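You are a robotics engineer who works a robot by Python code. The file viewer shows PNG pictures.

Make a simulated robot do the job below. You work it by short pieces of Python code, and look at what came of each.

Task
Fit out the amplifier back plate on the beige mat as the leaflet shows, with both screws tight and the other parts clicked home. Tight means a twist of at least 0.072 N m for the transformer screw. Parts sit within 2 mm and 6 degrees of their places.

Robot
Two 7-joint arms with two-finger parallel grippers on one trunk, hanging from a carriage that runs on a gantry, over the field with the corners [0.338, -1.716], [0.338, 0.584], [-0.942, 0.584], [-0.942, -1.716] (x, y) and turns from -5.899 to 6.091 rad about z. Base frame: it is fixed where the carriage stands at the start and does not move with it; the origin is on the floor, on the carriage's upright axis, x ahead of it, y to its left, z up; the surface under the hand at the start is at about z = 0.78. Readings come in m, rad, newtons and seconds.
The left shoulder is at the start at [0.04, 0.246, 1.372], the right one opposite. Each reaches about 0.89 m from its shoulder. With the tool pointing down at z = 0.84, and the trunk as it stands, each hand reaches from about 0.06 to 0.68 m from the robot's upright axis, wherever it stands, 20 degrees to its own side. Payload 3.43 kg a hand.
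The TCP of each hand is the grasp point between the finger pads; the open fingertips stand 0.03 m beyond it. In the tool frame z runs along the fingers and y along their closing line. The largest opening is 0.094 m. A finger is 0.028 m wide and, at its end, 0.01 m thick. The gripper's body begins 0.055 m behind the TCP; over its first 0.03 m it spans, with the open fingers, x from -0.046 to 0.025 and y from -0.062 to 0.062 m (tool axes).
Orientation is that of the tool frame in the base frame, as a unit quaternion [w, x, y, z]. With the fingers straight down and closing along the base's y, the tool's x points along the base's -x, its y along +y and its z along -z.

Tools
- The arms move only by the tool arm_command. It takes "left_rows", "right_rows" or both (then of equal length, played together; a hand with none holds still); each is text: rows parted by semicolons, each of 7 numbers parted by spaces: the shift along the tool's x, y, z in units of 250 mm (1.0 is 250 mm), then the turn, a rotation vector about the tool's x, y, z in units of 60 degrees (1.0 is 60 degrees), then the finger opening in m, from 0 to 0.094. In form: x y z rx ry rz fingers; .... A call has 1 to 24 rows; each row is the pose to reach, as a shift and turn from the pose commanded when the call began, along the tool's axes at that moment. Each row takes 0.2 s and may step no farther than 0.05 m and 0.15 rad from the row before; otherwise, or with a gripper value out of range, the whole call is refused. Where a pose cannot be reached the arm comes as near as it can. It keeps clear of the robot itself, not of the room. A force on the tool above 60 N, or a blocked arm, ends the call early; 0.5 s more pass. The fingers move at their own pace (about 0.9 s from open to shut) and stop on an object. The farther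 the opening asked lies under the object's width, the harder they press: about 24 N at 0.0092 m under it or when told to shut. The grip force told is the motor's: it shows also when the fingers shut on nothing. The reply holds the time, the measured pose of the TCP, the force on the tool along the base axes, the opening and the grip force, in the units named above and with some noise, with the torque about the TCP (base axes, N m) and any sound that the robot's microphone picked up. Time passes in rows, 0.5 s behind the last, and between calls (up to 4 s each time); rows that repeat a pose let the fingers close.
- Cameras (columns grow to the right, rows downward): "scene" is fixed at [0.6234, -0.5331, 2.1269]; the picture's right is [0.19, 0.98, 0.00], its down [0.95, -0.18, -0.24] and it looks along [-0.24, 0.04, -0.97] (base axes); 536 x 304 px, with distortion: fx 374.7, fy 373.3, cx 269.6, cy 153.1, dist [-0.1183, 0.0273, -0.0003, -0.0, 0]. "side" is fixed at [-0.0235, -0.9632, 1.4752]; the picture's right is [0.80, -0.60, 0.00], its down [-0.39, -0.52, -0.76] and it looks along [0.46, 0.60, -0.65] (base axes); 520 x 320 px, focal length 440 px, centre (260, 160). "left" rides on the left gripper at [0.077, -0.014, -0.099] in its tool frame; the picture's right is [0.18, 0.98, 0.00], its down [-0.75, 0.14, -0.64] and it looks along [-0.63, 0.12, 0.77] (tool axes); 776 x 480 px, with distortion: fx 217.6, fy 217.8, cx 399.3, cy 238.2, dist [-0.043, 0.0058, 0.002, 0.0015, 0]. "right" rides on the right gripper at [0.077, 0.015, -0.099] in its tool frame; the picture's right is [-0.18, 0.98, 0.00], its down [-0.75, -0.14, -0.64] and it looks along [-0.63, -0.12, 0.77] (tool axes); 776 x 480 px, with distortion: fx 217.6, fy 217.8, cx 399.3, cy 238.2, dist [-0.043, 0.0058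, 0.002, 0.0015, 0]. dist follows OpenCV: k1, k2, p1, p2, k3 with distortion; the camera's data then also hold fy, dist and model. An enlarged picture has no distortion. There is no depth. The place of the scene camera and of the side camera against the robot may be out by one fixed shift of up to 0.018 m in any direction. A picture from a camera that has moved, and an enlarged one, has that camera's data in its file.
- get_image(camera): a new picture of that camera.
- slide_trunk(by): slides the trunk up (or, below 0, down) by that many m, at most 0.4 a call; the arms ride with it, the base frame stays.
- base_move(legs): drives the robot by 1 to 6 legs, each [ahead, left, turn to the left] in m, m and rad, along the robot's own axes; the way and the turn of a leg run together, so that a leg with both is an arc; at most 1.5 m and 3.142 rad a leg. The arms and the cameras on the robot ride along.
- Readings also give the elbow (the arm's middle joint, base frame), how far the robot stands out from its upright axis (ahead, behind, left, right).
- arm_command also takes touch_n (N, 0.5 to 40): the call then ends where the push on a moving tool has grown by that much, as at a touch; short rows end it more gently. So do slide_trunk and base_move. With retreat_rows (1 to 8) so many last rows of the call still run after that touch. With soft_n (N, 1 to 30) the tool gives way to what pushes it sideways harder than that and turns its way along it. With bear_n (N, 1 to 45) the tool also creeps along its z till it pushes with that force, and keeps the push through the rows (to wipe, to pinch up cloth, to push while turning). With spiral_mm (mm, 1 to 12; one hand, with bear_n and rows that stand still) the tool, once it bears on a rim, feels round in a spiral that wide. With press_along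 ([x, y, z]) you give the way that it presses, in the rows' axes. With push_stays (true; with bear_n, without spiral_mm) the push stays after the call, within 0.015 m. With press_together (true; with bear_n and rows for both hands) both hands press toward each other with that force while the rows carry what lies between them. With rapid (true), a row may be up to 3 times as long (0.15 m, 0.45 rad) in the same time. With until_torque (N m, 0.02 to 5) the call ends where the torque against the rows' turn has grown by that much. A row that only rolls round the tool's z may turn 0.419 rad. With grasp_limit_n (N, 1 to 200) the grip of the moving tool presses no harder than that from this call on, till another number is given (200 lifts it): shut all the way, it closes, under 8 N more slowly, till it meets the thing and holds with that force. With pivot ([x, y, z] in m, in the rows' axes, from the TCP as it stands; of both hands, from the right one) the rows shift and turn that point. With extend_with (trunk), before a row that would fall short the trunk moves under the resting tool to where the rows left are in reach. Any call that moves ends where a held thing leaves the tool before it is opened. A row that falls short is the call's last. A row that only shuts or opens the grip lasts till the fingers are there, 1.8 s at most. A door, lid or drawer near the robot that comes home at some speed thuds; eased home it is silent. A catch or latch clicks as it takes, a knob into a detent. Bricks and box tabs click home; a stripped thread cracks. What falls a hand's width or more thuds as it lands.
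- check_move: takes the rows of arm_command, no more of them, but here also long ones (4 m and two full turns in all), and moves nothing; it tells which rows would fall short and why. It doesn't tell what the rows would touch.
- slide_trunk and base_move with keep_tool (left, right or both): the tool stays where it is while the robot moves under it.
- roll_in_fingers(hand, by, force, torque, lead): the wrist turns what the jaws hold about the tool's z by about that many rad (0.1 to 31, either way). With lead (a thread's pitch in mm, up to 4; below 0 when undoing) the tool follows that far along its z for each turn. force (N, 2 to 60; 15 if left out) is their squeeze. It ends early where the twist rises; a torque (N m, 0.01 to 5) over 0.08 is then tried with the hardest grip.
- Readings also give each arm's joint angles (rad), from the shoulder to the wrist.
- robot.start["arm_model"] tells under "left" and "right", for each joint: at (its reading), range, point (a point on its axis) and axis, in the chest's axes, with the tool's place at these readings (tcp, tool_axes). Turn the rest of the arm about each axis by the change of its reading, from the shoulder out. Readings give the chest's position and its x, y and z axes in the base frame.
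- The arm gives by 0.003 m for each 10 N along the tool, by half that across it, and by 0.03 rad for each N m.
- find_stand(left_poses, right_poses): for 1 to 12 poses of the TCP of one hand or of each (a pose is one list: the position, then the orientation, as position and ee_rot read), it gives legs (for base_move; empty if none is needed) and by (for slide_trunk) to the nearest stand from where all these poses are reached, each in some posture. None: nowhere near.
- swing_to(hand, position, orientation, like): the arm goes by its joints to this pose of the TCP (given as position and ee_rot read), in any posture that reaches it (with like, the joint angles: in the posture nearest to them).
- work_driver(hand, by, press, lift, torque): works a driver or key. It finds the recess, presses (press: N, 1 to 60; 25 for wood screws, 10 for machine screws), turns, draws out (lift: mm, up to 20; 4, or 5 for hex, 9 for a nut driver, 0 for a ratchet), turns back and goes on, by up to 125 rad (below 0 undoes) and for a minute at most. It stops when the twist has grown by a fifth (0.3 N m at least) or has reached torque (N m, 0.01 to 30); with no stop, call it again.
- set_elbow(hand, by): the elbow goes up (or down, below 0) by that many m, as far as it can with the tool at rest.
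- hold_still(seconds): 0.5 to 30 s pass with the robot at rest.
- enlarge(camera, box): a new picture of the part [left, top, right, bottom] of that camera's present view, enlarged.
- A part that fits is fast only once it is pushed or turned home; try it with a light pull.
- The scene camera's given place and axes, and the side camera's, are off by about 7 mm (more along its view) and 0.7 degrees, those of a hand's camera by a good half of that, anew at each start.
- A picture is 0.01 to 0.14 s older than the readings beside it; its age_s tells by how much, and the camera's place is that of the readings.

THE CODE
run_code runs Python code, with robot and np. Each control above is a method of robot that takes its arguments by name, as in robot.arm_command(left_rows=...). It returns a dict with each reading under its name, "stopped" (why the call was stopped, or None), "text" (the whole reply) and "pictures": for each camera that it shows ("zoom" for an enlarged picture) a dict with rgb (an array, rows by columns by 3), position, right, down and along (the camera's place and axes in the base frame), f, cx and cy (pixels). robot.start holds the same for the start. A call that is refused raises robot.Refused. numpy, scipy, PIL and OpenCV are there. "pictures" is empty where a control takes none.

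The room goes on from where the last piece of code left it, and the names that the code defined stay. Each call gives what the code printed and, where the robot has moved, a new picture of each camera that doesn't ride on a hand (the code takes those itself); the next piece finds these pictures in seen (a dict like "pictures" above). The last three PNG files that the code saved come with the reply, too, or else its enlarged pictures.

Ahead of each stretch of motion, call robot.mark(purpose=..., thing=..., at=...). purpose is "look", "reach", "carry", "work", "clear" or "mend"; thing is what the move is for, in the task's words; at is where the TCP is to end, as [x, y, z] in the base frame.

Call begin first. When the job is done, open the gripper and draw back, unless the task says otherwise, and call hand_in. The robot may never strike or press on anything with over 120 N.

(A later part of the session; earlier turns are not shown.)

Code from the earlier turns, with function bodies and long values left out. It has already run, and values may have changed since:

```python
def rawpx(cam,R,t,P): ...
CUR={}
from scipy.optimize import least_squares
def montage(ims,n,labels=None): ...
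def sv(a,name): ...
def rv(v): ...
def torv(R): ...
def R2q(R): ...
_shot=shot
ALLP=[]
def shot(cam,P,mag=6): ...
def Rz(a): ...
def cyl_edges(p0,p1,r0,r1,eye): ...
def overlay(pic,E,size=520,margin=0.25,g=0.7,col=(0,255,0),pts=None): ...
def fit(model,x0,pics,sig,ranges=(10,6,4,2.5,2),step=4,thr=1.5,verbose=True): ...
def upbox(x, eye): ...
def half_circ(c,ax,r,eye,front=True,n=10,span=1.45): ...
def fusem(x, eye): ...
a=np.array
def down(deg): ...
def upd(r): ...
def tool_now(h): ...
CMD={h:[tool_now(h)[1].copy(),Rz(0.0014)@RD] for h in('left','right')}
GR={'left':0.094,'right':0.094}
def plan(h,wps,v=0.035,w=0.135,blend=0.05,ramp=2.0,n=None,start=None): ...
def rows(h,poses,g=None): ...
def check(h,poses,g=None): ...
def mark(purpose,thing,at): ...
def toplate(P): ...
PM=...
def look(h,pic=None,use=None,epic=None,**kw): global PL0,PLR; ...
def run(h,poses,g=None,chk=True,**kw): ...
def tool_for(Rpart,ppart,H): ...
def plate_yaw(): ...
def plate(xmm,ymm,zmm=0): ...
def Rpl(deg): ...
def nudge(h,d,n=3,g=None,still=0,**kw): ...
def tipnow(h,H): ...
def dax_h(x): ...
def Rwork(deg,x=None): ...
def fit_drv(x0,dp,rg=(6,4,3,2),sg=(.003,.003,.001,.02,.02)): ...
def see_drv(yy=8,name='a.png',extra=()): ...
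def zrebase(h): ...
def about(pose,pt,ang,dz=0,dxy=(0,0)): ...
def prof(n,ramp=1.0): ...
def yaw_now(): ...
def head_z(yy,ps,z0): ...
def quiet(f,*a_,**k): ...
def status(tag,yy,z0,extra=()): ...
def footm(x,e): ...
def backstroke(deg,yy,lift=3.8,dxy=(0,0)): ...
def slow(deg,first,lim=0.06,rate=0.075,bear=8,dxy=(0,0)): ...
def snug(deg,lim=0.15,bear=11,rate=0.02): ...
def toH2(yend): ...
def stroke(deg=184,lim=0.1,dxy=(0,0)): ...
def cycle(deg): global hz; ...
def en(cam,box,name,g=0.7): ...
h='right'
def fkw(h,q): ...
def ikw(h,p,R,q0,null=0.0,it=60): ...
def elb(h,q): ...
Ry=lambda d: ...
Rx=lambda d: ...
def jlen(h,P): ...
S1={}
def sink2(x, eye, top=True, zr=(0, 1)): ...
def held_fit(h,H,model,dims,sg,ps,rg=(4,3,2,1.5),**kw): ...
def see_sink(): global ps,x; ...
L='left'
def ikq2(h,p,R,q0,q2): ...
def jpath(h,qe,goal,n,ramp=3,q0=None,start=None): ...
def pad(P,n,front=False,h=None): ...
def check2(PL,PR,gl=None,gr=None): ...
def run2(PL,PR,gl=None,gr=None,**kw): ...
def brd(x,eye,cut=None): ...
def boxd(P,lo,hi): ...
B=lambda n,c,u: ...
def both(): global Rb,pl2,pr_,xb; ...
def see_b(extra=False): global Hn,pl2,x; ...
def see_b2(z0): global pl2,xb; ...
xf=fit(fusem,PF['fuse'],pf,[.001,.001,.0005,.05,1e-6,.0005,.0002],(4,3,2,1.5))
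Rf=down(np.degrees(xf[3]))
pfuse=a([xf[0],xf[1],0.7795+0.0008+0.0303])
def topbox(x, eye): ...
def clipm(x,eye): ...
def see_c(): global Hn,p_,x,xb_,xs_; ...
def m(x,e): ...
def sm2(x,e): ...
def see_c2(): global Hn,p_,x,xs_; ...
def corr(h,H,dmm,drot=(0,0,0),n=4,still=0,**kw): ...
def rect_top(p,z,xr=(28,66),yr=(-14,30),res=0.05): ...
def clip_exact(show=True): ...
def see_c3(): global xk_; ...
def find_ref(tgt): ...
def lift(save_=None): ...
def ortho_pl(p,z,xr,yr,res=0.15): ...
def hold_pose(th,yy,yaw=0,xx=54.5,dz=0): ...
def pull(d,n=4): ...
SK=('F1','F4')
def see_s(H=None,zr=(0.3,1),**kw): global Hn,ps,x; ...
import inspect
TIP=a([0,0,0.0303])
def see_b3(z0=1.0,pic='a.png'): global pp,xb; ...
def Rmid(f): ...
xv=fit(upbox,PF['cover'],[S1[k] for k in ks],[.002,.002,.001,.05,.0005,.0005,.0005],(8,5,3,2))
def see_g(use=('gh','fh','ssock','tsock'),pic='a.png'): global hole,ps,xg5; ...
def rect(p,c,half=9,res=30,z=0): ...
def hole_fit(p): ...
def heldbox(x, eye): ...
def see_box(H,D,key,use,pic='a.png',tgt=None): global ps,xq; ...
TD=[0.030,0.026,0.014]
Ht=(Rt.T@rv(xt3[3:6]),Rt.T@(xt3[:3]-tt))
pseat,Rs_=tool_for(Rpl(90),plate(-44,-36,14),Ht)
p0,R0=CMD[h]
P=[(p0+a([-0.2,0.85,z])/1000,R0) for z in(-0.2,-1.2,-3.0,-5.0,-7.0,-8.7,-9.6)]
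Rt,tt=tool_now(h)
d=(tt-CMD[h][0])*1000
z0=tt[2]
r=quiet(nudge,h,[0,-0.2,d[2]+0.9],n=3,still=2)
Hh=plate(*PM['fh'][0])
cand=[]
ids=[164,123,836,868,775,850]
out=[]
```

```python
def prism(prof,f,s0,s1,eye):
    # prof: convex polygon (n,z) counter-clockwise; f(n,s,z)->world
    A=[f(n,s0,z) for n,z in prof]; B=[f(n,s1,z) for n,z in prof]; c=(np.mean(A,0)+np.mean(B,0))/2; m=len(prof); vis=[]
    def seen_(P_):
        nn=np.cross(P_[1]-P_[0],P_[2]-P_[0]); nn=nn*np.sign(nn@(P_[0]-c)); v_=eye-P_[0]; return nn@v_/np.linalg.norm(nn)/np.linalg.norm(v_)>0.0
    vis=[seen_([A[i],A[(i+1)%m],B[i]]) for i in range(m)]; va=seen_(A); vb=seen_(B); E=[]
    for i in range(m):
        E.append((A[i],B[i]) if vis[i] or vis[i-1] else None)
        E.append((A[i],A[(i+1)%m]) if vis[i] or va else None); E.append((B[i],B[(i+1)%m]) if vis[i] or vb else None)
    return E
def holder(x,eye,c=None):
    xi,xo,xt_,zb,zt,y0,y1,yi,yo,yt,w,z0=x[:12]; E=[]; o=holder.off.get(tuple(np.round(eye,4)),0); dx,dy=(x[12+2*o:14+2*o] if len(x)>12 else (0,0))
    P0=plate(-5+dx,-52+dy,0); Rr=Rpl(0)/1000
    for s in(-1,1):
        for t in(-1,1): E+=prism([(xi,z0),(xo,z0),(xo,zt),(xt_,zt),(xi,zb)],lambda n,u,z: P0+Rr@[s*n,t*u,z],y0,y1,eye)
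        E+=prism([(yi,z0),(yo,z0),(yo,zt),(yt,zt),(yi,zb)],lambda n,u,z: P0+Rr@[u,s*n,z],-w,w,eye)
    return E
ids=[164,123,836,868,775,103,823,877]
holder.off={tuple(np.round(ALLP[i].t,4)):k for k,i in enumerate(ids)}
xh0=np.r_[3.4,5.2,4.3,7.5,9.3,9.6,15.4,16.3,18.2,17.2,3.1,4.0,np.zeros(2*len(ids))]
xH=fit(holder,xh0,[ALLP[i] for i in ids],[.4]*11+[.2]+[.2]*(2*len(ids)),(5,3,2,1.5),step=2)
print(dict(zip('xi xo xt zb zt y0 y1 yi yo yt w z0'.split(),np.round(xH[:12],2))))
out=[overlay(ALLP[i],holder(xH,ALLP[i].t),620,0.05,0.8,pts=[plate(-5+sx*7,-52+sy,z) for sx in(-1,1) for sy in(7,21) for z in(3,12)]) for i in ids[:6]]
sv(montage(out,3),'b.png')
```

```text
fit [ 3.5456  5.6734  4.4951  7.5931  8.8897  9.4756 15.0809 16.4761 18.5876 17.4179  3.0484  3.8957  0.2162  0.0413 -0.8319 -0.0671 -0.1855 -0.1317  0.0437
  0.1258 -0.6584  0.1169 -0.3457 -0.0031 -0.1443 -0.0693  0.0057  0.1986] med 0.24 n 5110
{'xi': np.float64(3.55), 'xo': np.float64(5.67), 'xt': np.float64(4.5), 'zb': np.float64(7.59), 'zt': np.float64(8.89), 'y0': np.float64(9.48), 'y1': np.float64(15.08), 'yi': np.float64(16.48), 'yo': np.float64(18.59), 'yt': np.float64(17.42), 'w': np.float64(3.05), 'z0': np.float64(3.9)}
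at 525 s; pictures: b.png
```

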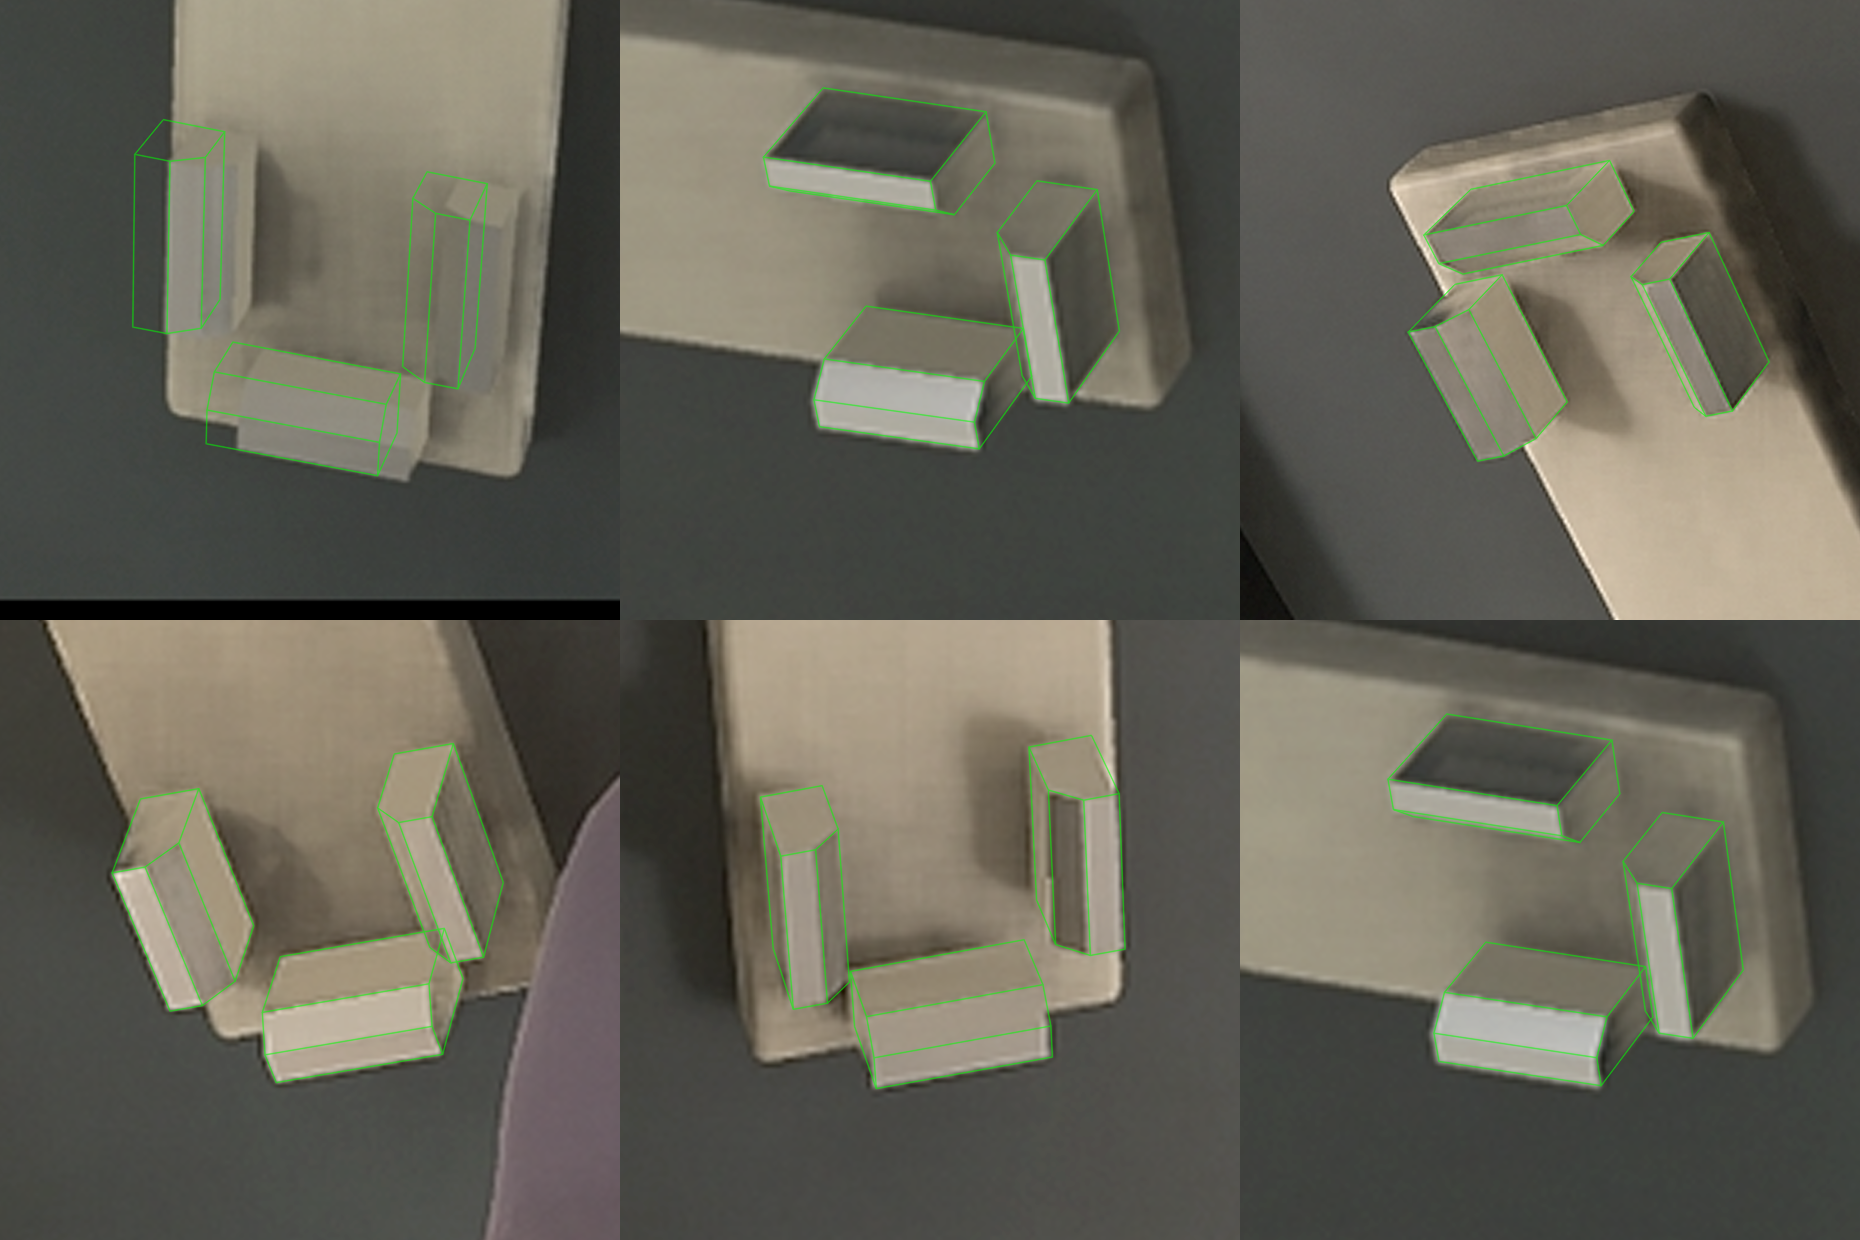

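```python
print([n for n in dir(ALLP[-1]) if not n.startswith('_')]); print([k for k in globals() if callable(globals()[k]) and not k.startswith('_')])
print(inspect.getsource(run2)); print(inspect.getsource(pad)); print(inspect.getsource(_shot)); print(pfuse,Rf,xf,CMD[L],GR)
v=look(L,pic='e.png')
Rl,tl=tool_now(L); print(tl+Rl@TIP)
ps=[shot(L,a(xf[:3]),6),shot('side',tl+Rl@TIP-[0,0,0.01],6),shot('scene',a(xf[:3]),6)]
sv(montage([overlay(ps[0],fusem(xf,ps[0].t),700,0.3),overlay(ps[1],fusem(xf,ps[1].t),700,0.3,pts=[xf[:3],tl+Rl@TIP+[0,0,0.03]])],2),'a.png')
```

```text
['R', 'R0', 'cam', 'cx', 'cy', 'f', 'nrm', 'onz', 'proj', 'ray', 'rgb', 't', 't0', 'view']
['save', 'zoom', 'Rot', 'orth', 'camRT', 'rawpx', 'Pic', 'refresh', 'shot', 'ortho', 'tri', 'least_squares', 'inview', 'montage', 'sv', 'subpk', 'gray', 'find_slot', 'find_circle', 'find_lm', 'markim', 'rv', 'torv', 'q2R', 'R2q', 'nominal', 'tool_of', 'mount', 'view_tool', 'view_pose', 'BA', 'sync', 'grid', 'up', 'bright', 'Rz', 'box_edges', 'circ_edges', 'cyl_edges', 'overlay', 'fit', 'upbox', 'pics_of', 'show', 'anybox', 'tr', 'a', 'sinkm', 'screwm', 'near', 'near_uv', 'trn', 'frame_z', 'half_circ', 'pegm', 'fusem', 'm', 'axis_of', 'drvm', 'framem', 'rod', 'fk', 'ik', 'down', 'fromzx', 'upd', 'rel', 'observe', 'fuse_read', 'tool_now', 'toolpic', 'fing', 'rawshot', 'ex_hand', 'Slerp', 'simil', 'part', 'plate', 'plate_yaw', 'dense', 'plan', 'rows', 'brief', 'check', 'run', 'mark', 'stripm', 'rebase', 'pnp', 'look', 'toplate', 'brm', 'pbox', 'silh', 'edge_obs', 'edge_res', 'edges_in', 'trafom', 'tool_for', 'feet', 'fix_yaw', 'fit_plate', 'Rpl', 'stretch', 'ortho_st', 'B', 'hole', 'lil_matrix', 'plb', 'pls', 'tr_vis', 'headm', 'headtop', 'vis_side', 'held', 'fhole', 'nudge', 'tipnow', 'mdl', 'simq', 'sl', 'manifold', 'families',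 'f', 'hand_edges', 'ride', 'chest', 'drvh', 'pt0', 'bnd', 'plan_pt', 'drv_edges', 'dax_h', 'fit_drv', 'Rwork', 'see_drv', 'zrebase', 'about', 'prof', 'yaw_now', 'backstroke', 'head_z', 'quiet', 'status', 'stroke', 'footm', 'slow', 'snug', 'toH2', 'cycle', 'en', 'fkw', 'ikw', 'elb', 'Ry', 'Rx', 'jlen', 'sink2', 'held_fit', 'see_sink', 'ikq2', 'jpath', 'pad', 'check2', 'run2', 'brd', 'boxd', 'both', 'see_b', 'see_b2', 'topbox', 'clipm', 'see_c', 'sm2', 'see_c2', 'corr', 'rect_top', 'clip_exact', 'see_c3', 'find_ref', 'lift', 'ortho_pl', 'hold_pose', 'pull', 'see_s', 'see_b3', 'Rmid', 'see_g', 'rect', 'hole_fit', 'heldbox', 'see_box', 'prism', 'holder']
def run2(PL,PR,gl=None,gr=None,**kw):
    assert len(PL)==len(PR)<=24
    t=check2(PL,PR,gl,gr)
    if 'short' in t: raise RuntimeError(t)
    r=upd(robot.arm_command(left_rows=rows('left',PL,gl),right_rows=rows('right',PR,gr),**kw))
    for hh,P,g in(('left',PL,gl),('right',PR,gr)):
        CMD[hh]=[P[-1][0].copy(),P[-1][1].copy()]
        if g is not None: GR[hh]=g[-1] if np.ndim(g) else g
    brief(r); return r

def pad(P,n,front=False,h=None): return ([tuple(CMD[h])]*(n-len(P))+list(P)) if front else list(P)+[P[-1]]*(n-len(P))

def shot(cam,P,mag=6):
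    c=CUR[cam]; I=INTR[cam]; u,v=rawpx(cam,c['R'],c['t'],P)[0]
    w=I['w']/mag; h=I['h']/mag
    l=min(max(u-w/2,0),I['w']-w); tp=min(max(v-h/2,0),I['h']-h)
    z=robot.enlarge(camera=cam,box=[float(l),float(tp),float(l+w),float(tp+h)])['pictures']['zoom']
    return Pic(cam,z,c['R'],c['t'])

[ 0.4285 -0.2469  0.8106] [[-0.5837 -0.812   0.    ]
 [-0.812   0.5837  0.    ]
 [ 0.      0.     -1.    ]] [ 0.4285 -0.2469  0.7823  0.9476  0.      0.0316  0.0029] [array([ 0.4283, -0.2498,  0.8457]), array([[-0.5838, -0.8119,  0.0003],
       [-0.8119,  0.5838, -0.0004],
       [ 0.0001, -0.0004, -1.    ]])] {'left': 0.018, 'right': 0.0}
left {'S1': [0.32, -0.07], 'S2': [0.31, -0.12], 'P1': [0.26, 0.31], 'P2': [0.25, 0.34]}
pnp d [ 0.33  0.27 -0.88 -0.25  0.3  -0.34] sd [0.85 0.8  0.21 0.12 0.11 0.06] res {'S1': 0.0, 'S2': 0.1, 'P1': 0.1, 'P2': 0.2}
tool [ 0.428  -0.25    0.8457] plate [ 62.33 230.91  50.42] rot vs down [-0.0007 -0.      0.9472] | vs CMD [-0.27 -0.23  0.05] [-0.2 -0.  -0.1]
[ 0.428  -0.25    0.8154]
at 525 s; pictures: e.png, a.png
```

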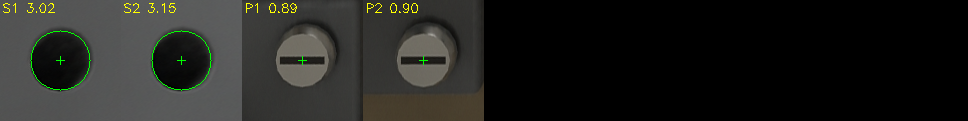

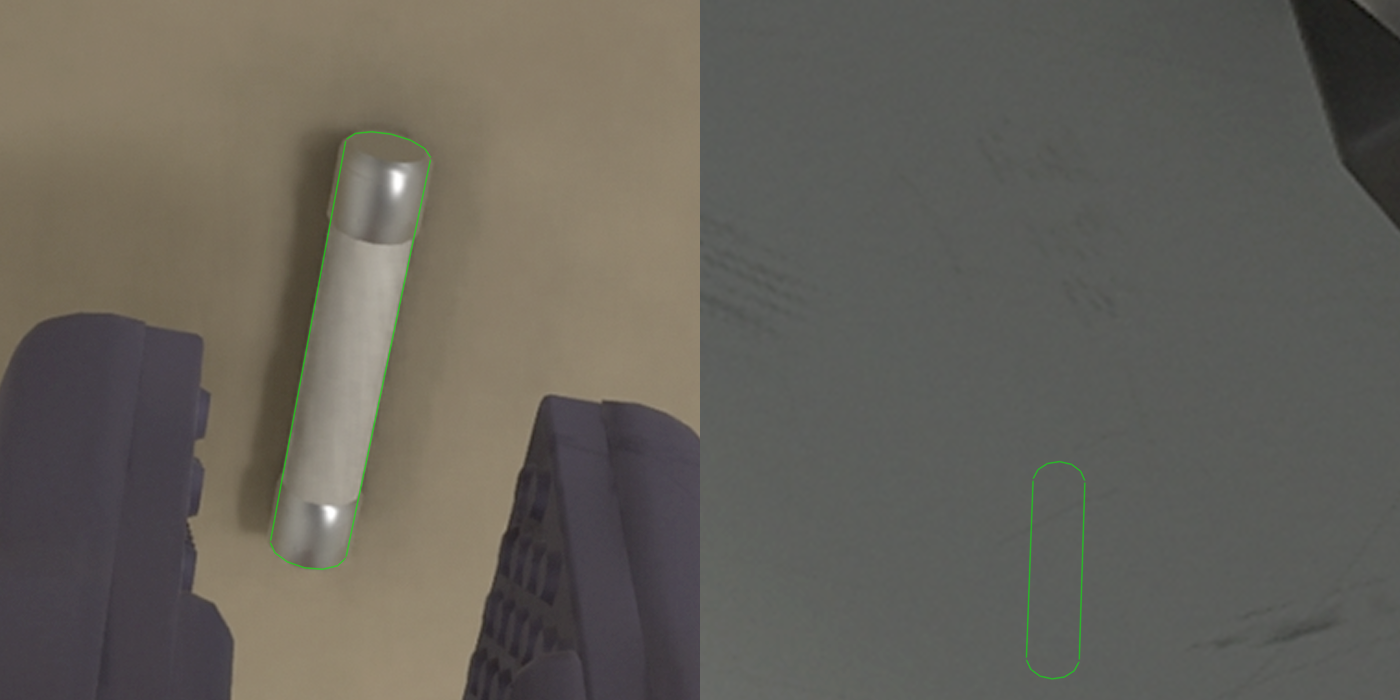

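```python
def tri_raw(obs,x0):
    f=lambda P: np.concatenate([rawpx(c,CUR[c]['R'],CUR[c]['t'],P)[0]-a(uv) for c,uv in obs.items()])
    s=least_squares(f,x0); return np.round(s.x,4),np.round(s.fun,1)
print('bottom -y',tri_raw({'scene':(213,243),'side':(440,242)},[0.59,-0.75,0.78]))
print('top +y',tri_raw({'scene':(354,270),'side':(357,26)},[0.7,-0.3,1.0]))
# fuse caps
def fuse2(x,eye): # c, yaw, pitch, L, rcap, rbody, lcap
    c=a(x[:3]); ax=a([np.cos(x[3])*np.cos(x[4]),np.sin(x[3])*np.cos(x[4]),np.sin(x[4])]); Lh,rc,rb,lc=x[5]/2,x[6],x[7],x[8]
    E=cyl_edges(c-ax*(Lh-lc-0.001),c+ax*(Lh-lc-0.001),rb,rb,eye)
    for s in(-1,1):
        e=c+s*ax*Lh; E+=half_circ(e,ax,rc,eye,front=(s*ax@(eye-e)<0),n=6)+cyl_edges(c+s*ax*(Lh-lc),e,rc,rc,eye)+half_circ(c+s*ax*(Lh-lc),ax,rc,eye,front=True,n=6)
        if s*ax@(eye-e)>0: E+=half_circ(e,ax,rc,eye,front=True,n=6)
    return E
xf2=fit(fuse2,np.r_[xf[:2],0.7827,xf[3],0,0.0318,0.00315,0.0029,0.006],[ps[0],ps[2],S1['fuse','side']],[.001,.001,.0003,.02,1e-6,.0005,.0002,.0002,.001],(5,3,2,1.5),step=2)
sv(montage([overlay(p,fuse2(xf2,p.t),600,0.15) for p in (ps[0],ps[2],S1['fuse','side'])],3),'a.png')
RL=Rz(plate_yaw())@down(90); pL=plate(-5,-52,9.3)-RL@TIP
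print(robot.check_move(left_rows=rows(L,[(pL+[0,0.1,0.08],RL)]))['text'])
print(robot.find_stand(left_poses=[list(map(float,pL))+list(map(float,R2q(RL)))])['text'])
```

```text
bottom -y (array([ 0.5795, -0.7387,  0.7876]), array([-0.5,  0.4, -0.3, -0.1]))
top +y (array([ 0.7345, -0.3232,  1.0405]), array([-0.5,  0.5, -0.5, -0.1]))
fit [ 0.4284 -0.2471  0.7827  0.948  -0.      0.0313  0.0032  0.0029  0.0054] med 0.21 n 400
left hand would fall short: row 1 (row 1: the arm would meet the other arm; short by 0.014 m and 0.035 rad; the last pose is in reach with the trunk moved by -0.1 m; with extend_with the robot looks for a place from which the rows are in reach)
legs: [[0.15, 0.0, 0.0]]
by: 0.0
at 525 s; pictures: scene, side, a.png
```

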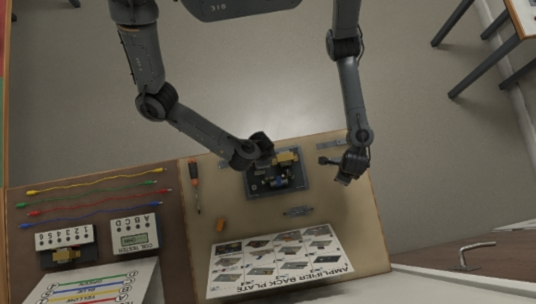

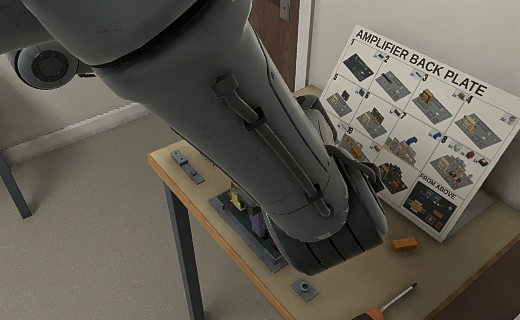

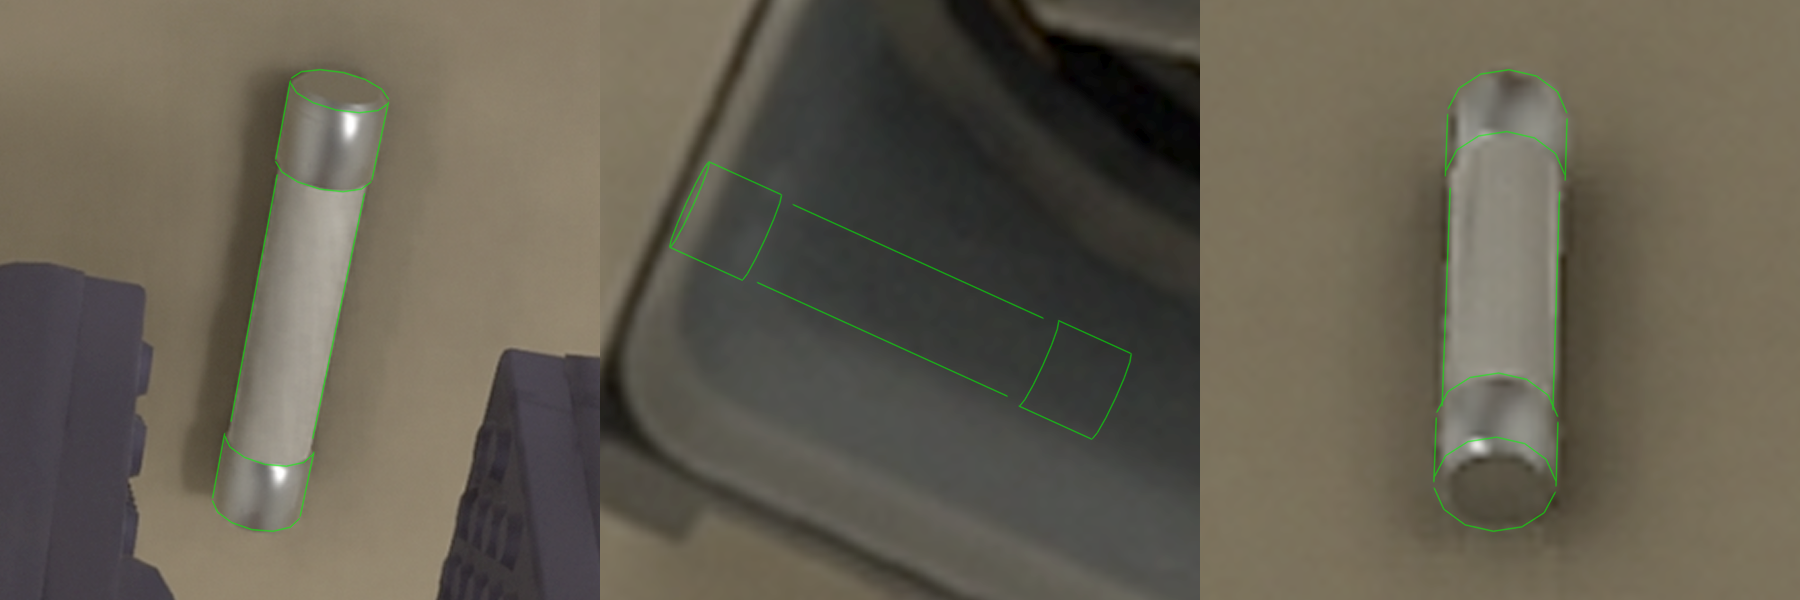

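```python
Rv=down(np.degrees(xv[3])+90); pv=a([xv[0],xv[1],0.7935-0.008])-Rv@TIP
pr0,Rr0=CMD[h]; pl0,Rl0=CMD[L]
PR=[(pr0+[0,0,0.03],Rr0),(pv+[0,0,0.05],Rv),(pv,Rv),(pv,Rv),(pv,Rv),(pv,Rv)]
PL=[(pl0,Rl0),(pfuse,Rf),(pfuse+[0,0,0.09],Rf),(pL+[0,0.1,0.07],RL),(pL+[0,0,0.06],RL),(pL,RL)]
print(check2(PL,PR))
```

```text
every row is in reach
at 525 s; pictures: scene, side
```

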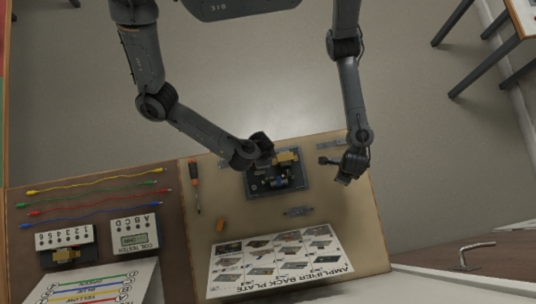

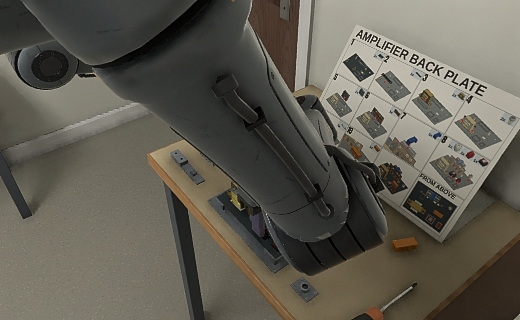

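```python
p0,R0=CMD[h]
mark('clear','terminal block',p0+[0,0,0.025])
q=(p0+a([0,-0.2,-1.1])/1000,R0)
r=quiet(run,h,[q,q],[GR[h],0.034]); print(r['time'],r['right_grip_width'],r['right_wrist_force'],r.get('heard'))
p0,R0=CMD[h]
PR=plan(h,[(p0+[0,-0.002,0.028],R0),(plate(-10,-100,38)-R0@TIP,Rz(-0.12)@R0),(pv+[0,0,0.04],Rv),(pv+[0,0,0.013],Rv)],v=0.028,w=0.14,blend=0.02)
Rf=down(np.degrees(xf2[3])); pfuse=a([xf2[0],xf2[1],0.7803])-Rf@TIP
PL=plan(L,[(pfuse+[0,0,0.018],Rf),(pfuse+[0,0,0.008],Rf)],n=6,blend=0.005); PL=pad(PL,len(PR),True,L)
print(len(PR),[np.round(toplate(p+R@TIP),1).tolist() for p,R in PR])
mark('reach','fuse',pfuse)
r=run2(PL,PR,0.018,[0.034]*5+[0.054]*(len(PR)-5))
v=look(h,skip=SK)
ps=[shot(h,xv[:3]-[0,0,0.006],3.5),shot('side',xv[:3],6)]
xv2=fit(upbox,xv,ps[:1],[.002,.002,.0002,.03,.0005,.0005,.0005],(8,5,3,2,1.5))
Rt,tt=tool_now(h); t=tt+Rt@TIP; print('tip',np.round(t,4),'cover - tip',np.round((xv2[:3]-t)*1000,2))
v=look(L); pf_=shot(L,a(xf2[:3]),5); pfs=shot('side',a(xf2[:3])+[0,0,0.01],6)
xf3=fit(fuse2,xf2,[pf_],[.001,.001,.00003,.02]+[1e-7]*5,(5,3,2,1.5),step=2)
Rl,tl=tool_now(L); t=tl+Rl@TIP; print('tip',np.round(t,4),'fuse - tip',np.round((xf3[:3]-t)*1000,2),np.round(Rl.T@(xf3[:3]-t)*1000,2))
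sv(montage([overlay(p,upbox(xv2,p.t),600,0.4) for p in ps]+[overlay(pf_,fuse2(xf3,pf_.t),600,0.3),overlay(pfs,fuse2(xf3,pfs.t),600,0.6)],2),'a.png')
```

```text
526.9 0.0343 [0.2, 0.1, -0.1] None
14 [[-44.6, -37.6, 15.8], [-42.2, -43.1, 33.7], [-29.6, -65.5, 37.6], [-16.4, -88.3, 37.8], [1.0, -107.9, 37.5], [22.1, -123.7, 36.5], [43.3, -139.4, 35.5], [64.4, -155.0, 34.4], [85.6, -170.7, 33.4], [106.8, -186.3, 32.4], [128.0, -202.0, 31.4], [148.7, -217.3, 27.5], [153.3, -220.7, 9.8], [153.3, -220.7, 3.2]]
stopped: None | time: 530.2 | left_position: [0.4284, -0.248, 0.8185] | left_ee_rot: [-0.001, -0.455, 0.89, -0.001] | left_wrist_force: [-0.3, 0.4, 0.0] | left_wrist_torque: [0.03, 0.02, -0.05] | left_grip_width: 0.018 | left_grip_force: 0.1 | left_joint angles: [0.127, 0.089, -0.059, 1.185, -0.354, -1.292, 1.339] | left_elbow: [0.0942, -0.2156, 1.1334] | right_position: [0.5193, -0.7028, 0.83] | right_ee_rot: [0.0, -0.535, 0.845, 0.003] | right_wrist_force: [-0.5, 0.3, -0.3] | right_wrist_torque: [0.01, 0.02, 0.01] | right_grip_width: 0.0541 | right_grip_force: 0.1 | right_joint angles: [0.782, 0.178, -0.901, 0.436, -0.915, -0.642, 0.195] | right_elbow: [0.2712, -0.7739, 1.2392] | left joints allow a turn about the tool's z of: [6.283, -2.269] | right joints allow a turn about the tool's z of: [6.283, -4.363] | chest position: [-0.0199, -0.4891, 1.4631]
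right {'G3': [-0.45, -0.3], 'G4': [-0.52, -0.16]}
pnp d [ 0.41 -0.13  0.1   0.09  0.5  -0.15] sd [0.85 0.84 0.79 0.26 0.22 0.27] res {'G3': 0.6, 'G4': 0.6}
tool [ 0.5184 -0.7016  0.8291] plate [ 151.54 -220.93   33.83] rot vs down [ 0.006  -0.0021  1.1291] | vs CMD [-1.77 -0.19  0.34] [5.8 1.4 0.9]
fit [ 0.5198 -0.7014  0.7935 -0.4456  0.0441  0.0188  0.0134] med 0.2 n 206
tip [ 0.5183 -0.7014  0.7988] cover - tip [ 1.47  0.02 -5.34]
left {'S1': [0.82, 0.61], 'S2': [0.88, 0.5], 'P2': [0.12, 0.73]}
pnp d [ 0.24  0.14  1.06 -0.28  0.36  0.05] sd [0.84 0.85 0.27 0.13 0.11 0.06] res {'S1': 0.2, 'S2': 0.3, 'P2': 0.2}
tool [ 0.4284 -0.2466  0.8183] plate [ 62.75 234.33  22.99] rot vs down [-0.0002 -0.0007  0.9472] | vs CMD [ 0.05  0.57 -0.29] [ 0.1 -0.7 -0.7]
fit [ 0.4283 -0.2471  0.7827  0.9479 -0.      0.0313  0.0032  0.0029  0.0054] med 0.22 n 290
tip [ 0.4284 -0.2466  0.788 ] fuse - tip [-0.15 -0.56 -5.34] [ 0.55 -0.2   5.34]
at 530 s; pictures: scene, side, a.png
```

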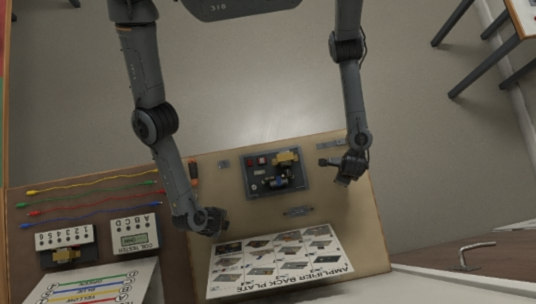

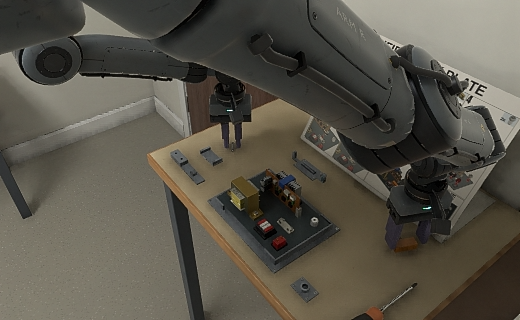

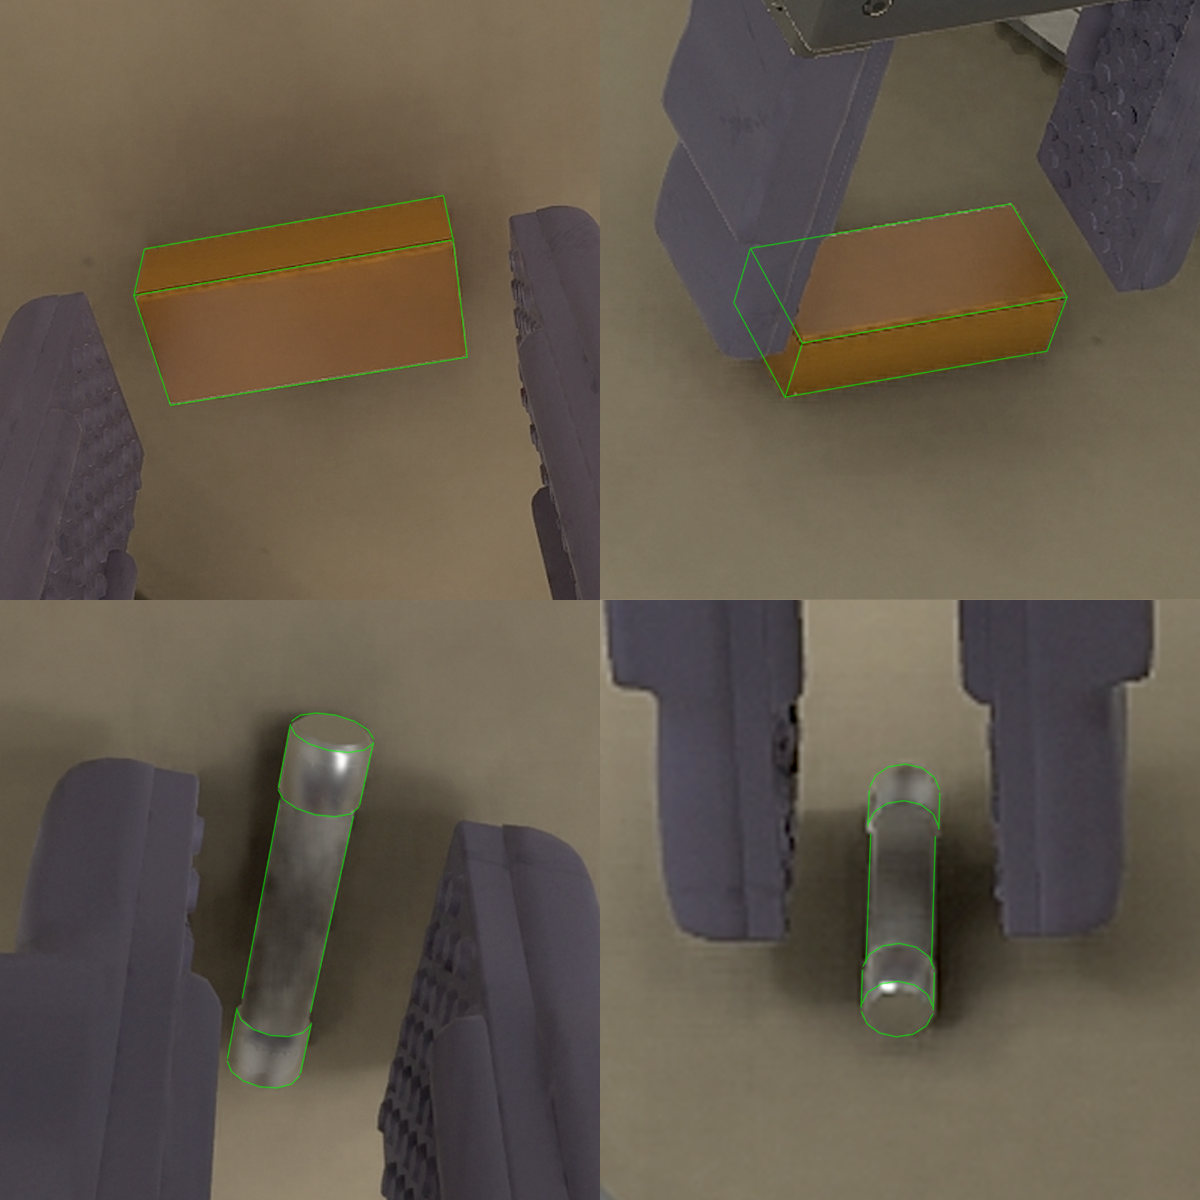

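```python
r=quiet(nudge,L,[-0.1,-0.3,-7.6],n=4,touch_n=3); print(r['stopped'],r['left_wrist_force'])
def see_f0():
    global xf3,Rl,tl
    v=look(L); pf_=shot(L,a(xf2[:3]),4.5); pfs=shot('side',a(xf2[:3])+[0,0,0.01],6)
    xf3=fit(fuse2,xf3,[pf_],[.001,.001,.00003,.02]+[1e-7]*5,(5,3,2,1.5),step=2)
    Rl,tl=tool_now(L); t=tl+Rl@TIP; print('tip',np.round(t,4),'fuse - tip',np.round((xf3[:3]-t)*1000,2),np.round(Rl.T@(xf3[:3]-t)*1000,2))
    sv(montage([overlay(pf_,fuse2(xf3,pf_.t),600,0.3),overlay(pfs,fuse2(xf3,pfs.t),600,0.6)],2),'a.png')
see_f0()
```

```text
None [0.7, 0.2, -0.1]
left {'S1': [0.95, -1.07], 'S2': [0.97, -1.31], 'P2': [-1.96, 0.37]}
pnp d [-0.35 -0.39  1.75  0.24  0.03  0.11] sd [0.84 0.87 0.27 0.13 0.11 0.06] res {'S1': 0.2, 'S2': 0.3, 'P2': 0.3}
tool [ 0.429  -0.2463  0.8113] plate [ 63.31 234.56  15.93] rot vs down [0.     0.0003 0.9473] | vs CMD [0.71 1.1  0.25] [-0.1  0.3 -0.6]
fit [ 0.4284 -0.2473  0.7827  0.948  -0.      0.0313  0.0032  0.0029  0.0054] med 0.25 n 274
tip [ 0.429  -0.2463  0.781 ] fuse - tip [-0.52 -0.94  1.72] [ 1.07 -0.13 -1.72]
at 532 s; pictures: scene, side, a.png
```

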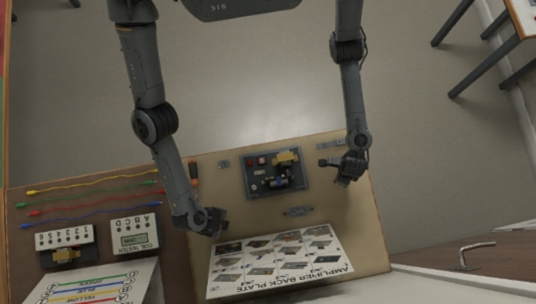

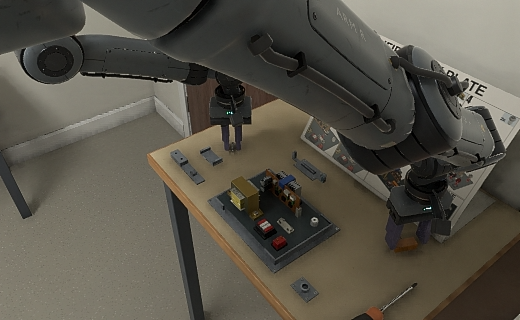

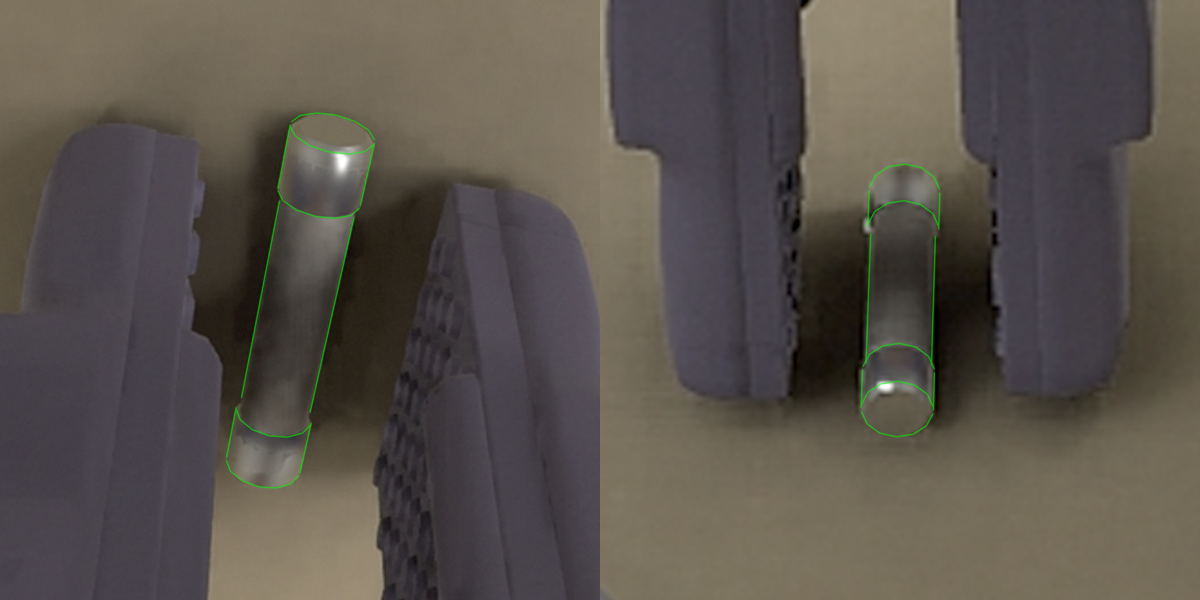

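```python
p0,R0=CMD[L]; q=(p0+a([-0.2,-0.35,-0.55])/1000,R0)
r=quiet(run,L,[q,q],[GR[L],0.0],grasp_limit_n=12); print(r['time'],r['left_grip_width'],r['left_grip_force'],r['left_wrist_force'],r.get('heard'))
see_f0()
```

```text
533.0 0.005 24.5 [0.3, 0.3, -0.2] None
left {'S1': [-0.52, 0.63], 'S2': [-0.51, 0.58], 'P2': [-0.88, 0.76]}
pnp d [-0.13 -0.22  0.27  0.25 -0.26  0.01] sd [0.82 0.85 0.27 0.13 0.11 0.06] res {'S1': 0.2, 'S2': 0.1, 'P2': 0.1}
tool [ 0.4284 -0.2478  0.8101] plate [ 62.73 233.15  14.77] rot vs down [-0.0005  0.0005  0.947 ] | vs CMD [ 0.34  0.04 -0.36] [-0.7  0.2 -1. ]
fit [ 0.4283 -0.247   0.7827  0.9892 -0.      0.0313  0.0032  0.0029  0.0054] med 0.4 n 155
tip [ 0.4284 -0.2478  0.7798] fuse - tip [-0.08  0.8   2.88] [-0.6   0.53 -2.88]
at 533 s; pictures: scene, side, a.png
```

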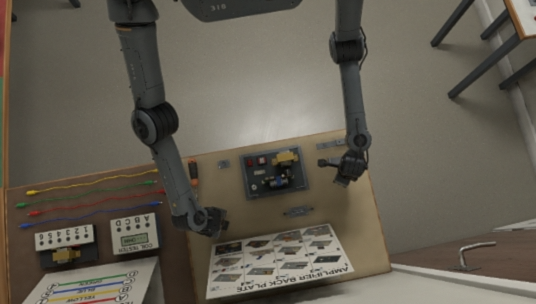

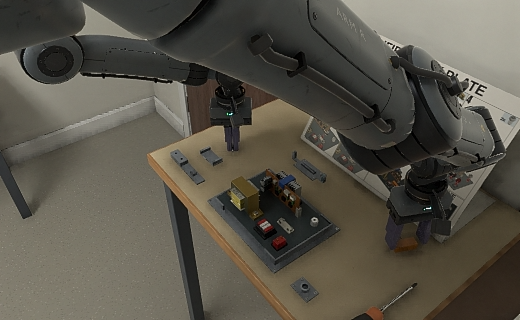

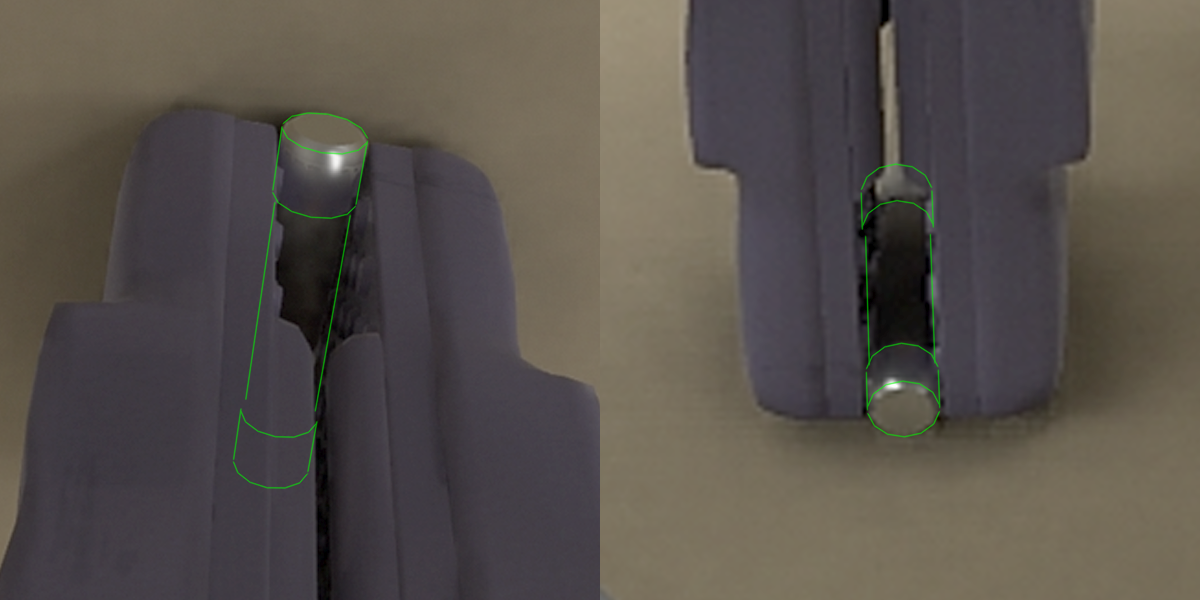

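```python
FD=[0.0313,0.00317,0.0029,0.0054]
def fcap(x,eye): # centre, rotvec, L, rcap, rbody, lcap : the cap that faces the eye
    R=rv(x[3:6]); c=a(x[:3]); ax=R[:,0]*np.sign(R[:,0]@(eye-c)); e=c+ax*x[6]/2
    return half_circ(e,ax,x[7],eye,front=False,n=8)+half_circ(e,ax,x[7],eye,front=True,n=8)[2:-2]
def fall(x,eye):
    ax=rv(x[3:6])[:,0]; return fuse2(np.r_[x[:3],np.arctan2(ax[1],ax[0]),np.arcsin(ax[2]),x[6:10]],eye)
Rl,tl=tool_now(L); pf_=shot(L,a(xf2[:3]),4.5); pfs=shot('side',a(xf2[:3])+[0,0,0.01],6)
Rp=Rz(np.arctan2(-Rl[1,0],-Rl[0,0]))
xf4=fit(fcap,np.r_[xf3[:3],torv(Rp),FD],[pf_,pfs],[.001,.001,.0001,.0005,.0005,.0005]+[1e-7]*4,(5,3,2,1.5),step=2)
Hf=(Rl.T@rv(xf4[3:6]),Rl.T@(xf4[:3]-tl)); print(np.round(Hf[1]*1000,2))
im0=[overlay(p,fall(xf4,p.t),500,0.3) for p in(pf_,pfs)]
pseat,RL=tool_for(Rpl(90),plate(-5,-52,9.2+30.3-Hf[1][2]*1000),Hf)
mark('carry','fuse',pseat)
p0,R0=CMD[L]
P=plan(L,[(p0+[0,-0.008,0.06],Rz(0.03)@R0),(plate(45,150,78)-R0@TIP,Rz(0.2)@R0),(pseat+[0,0.004,0.066],Rz(-0.02)@RL),(pseat+[0,0,0.02],RL),(pseat+[0,0,0.007],RL)],v=0.028,w=0.14,blend=0.03,ramp=3)
print(len(P),[np.round(toplate(p+R@TIP),1).tolist() for p,R in P]); print(check(L,P))
sv(montage(im0,2),'a.png')
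```

```text
fit [ 0.4287 -0.2473  0.7827 -0.      0.      0.947   0.0313  0.0032  0.0029  0.0054] med 0.33 n 44
[-0.61  0.04 27.39]
18 [[62.4, 232.5, -10.8], [62.4, 230.8, 2.2], [62.2, 227.3, 23.7], [59.8, 214.4, 46.1], [54.8, 192.5, 59.2], [49.4, 168.9, 69.4], [43.5, 144.2, 75.9], [37.2, 118.8, 77.6], [30.8, 93.4, 77.2], [24.4, 67.9, 76.8], [18.0, 42.5, 76.5], [11.6, 17.0, 76.1], [5.2, -8.4, 75.8], [-1.2, -33.7, 73.6], [-4.9, -50.2, 55.5], [-5.0, -52.1, 33.7], [-5.0, -52.6, 20.6], [-5.0, -52.6, 16.2]]
every row is in reach
at 533 s; pictures: scene, side, a.png
```

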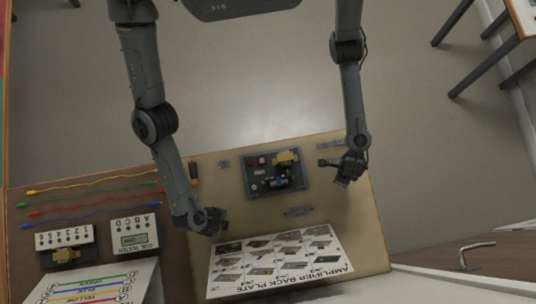

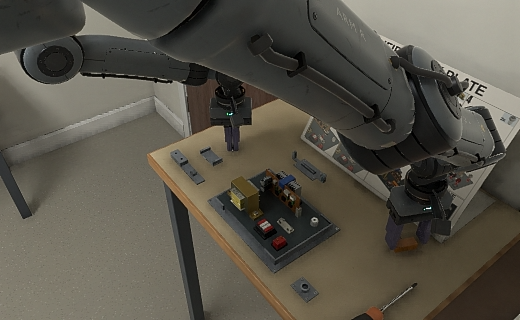

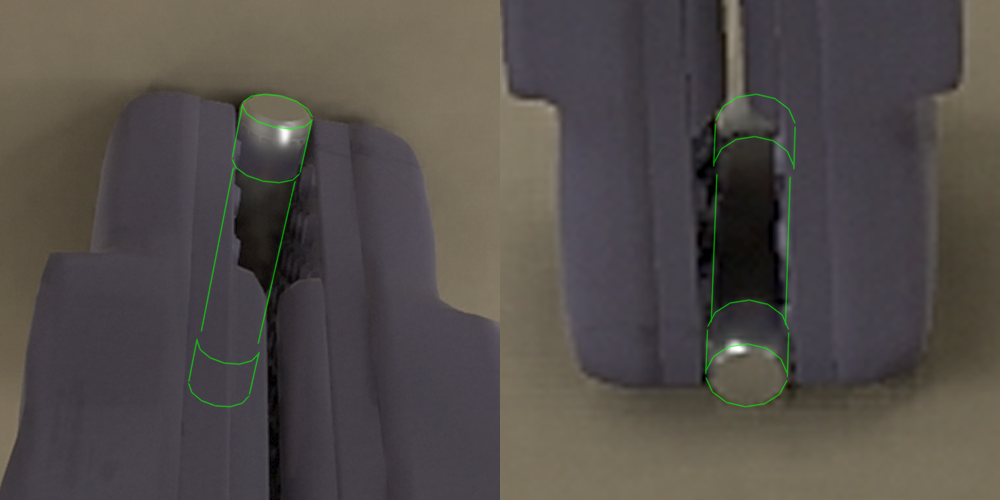

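```python
r=run(L,P); print(r['right_position'],r['right_wrist_force'])
def holder0(eye): return holder(xH[:12],eye)
def see_f(use=('ssock','post1','tsock'),held=True):
    global xf5,ps,Rl,tl
    v=quiet(look,L,use=use,skip=SK,epic='e.png'); Rl,tl=tool_now(L); c=tl+Rl@Hf[1]
    ps=[shot(L,plate(-5,-62,8),5),shot('side',plate(-5,-55,10),6)]
    if held:
        xf5,Hn=held_fit(L,Hf,fcap,FD,[.001,.001,.00005,.0005,.0005,.0005],ps[:1],(4,3,2,1.5),step=2,verbose=False)
        print('rot',np.round(torv(rv(xf5[3:6])@Rpl(90).T)*1000,1))
    print('tip',np.round(tipnow(L,TIP),2),'vs CMD',np.round((tl-CMD[L][0])*1000,2),np.round(torv(Rl@CMD[L][1].T)*1000,1))
    sv(montage([overlay(p,(fall(xf5,p.t) if held else [])+holder0(p.t)+PM['fh'][1](p.t),750,0.1) for p in ps],2),'a.png')
see_f()
```

```text
stopped: None | time: 537.1 | left_position: [0.3616, -0.534, 0.8455] | left_ee_rot: [-0.003, -0.706, 0.708, -0.001] | left_wrist_force: [0.8, -0.5, 0.1] | left_wrist_torque: [0.0, 0.03, 0.0] | left_grip_width: 0.0057 | left_grip_force: 12.8 | left_joint angles: [0.145, -0.157, -0.677, 1.15, 0.115, -1.361, 2.149] | left_elbow: [0.0926, -0.314, 1.139] | left joints allow a turn about the tool's z of: [6.283, -0.175] | chest position: [-0.0204, -0.4886, 1.4641]
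[0.5191, -0.7029, 0.8298] [0.6, 0.4, -0.2]
in hand [-0.61  0.13 27.39] d [-0.01  0.09  0.  ] [-0. -0.  0.] | plate [ -5.27 -51.87  20.9 ]
rot [-3.4  3.1 -5.6]
tip [ -5.15 -52.5   18.  ] vs CMD [-0.1   0.21  1.8 ] [-3.4  3.1 -5.6]
at 537 s; pictures: scene, side, e.png, a.png
```

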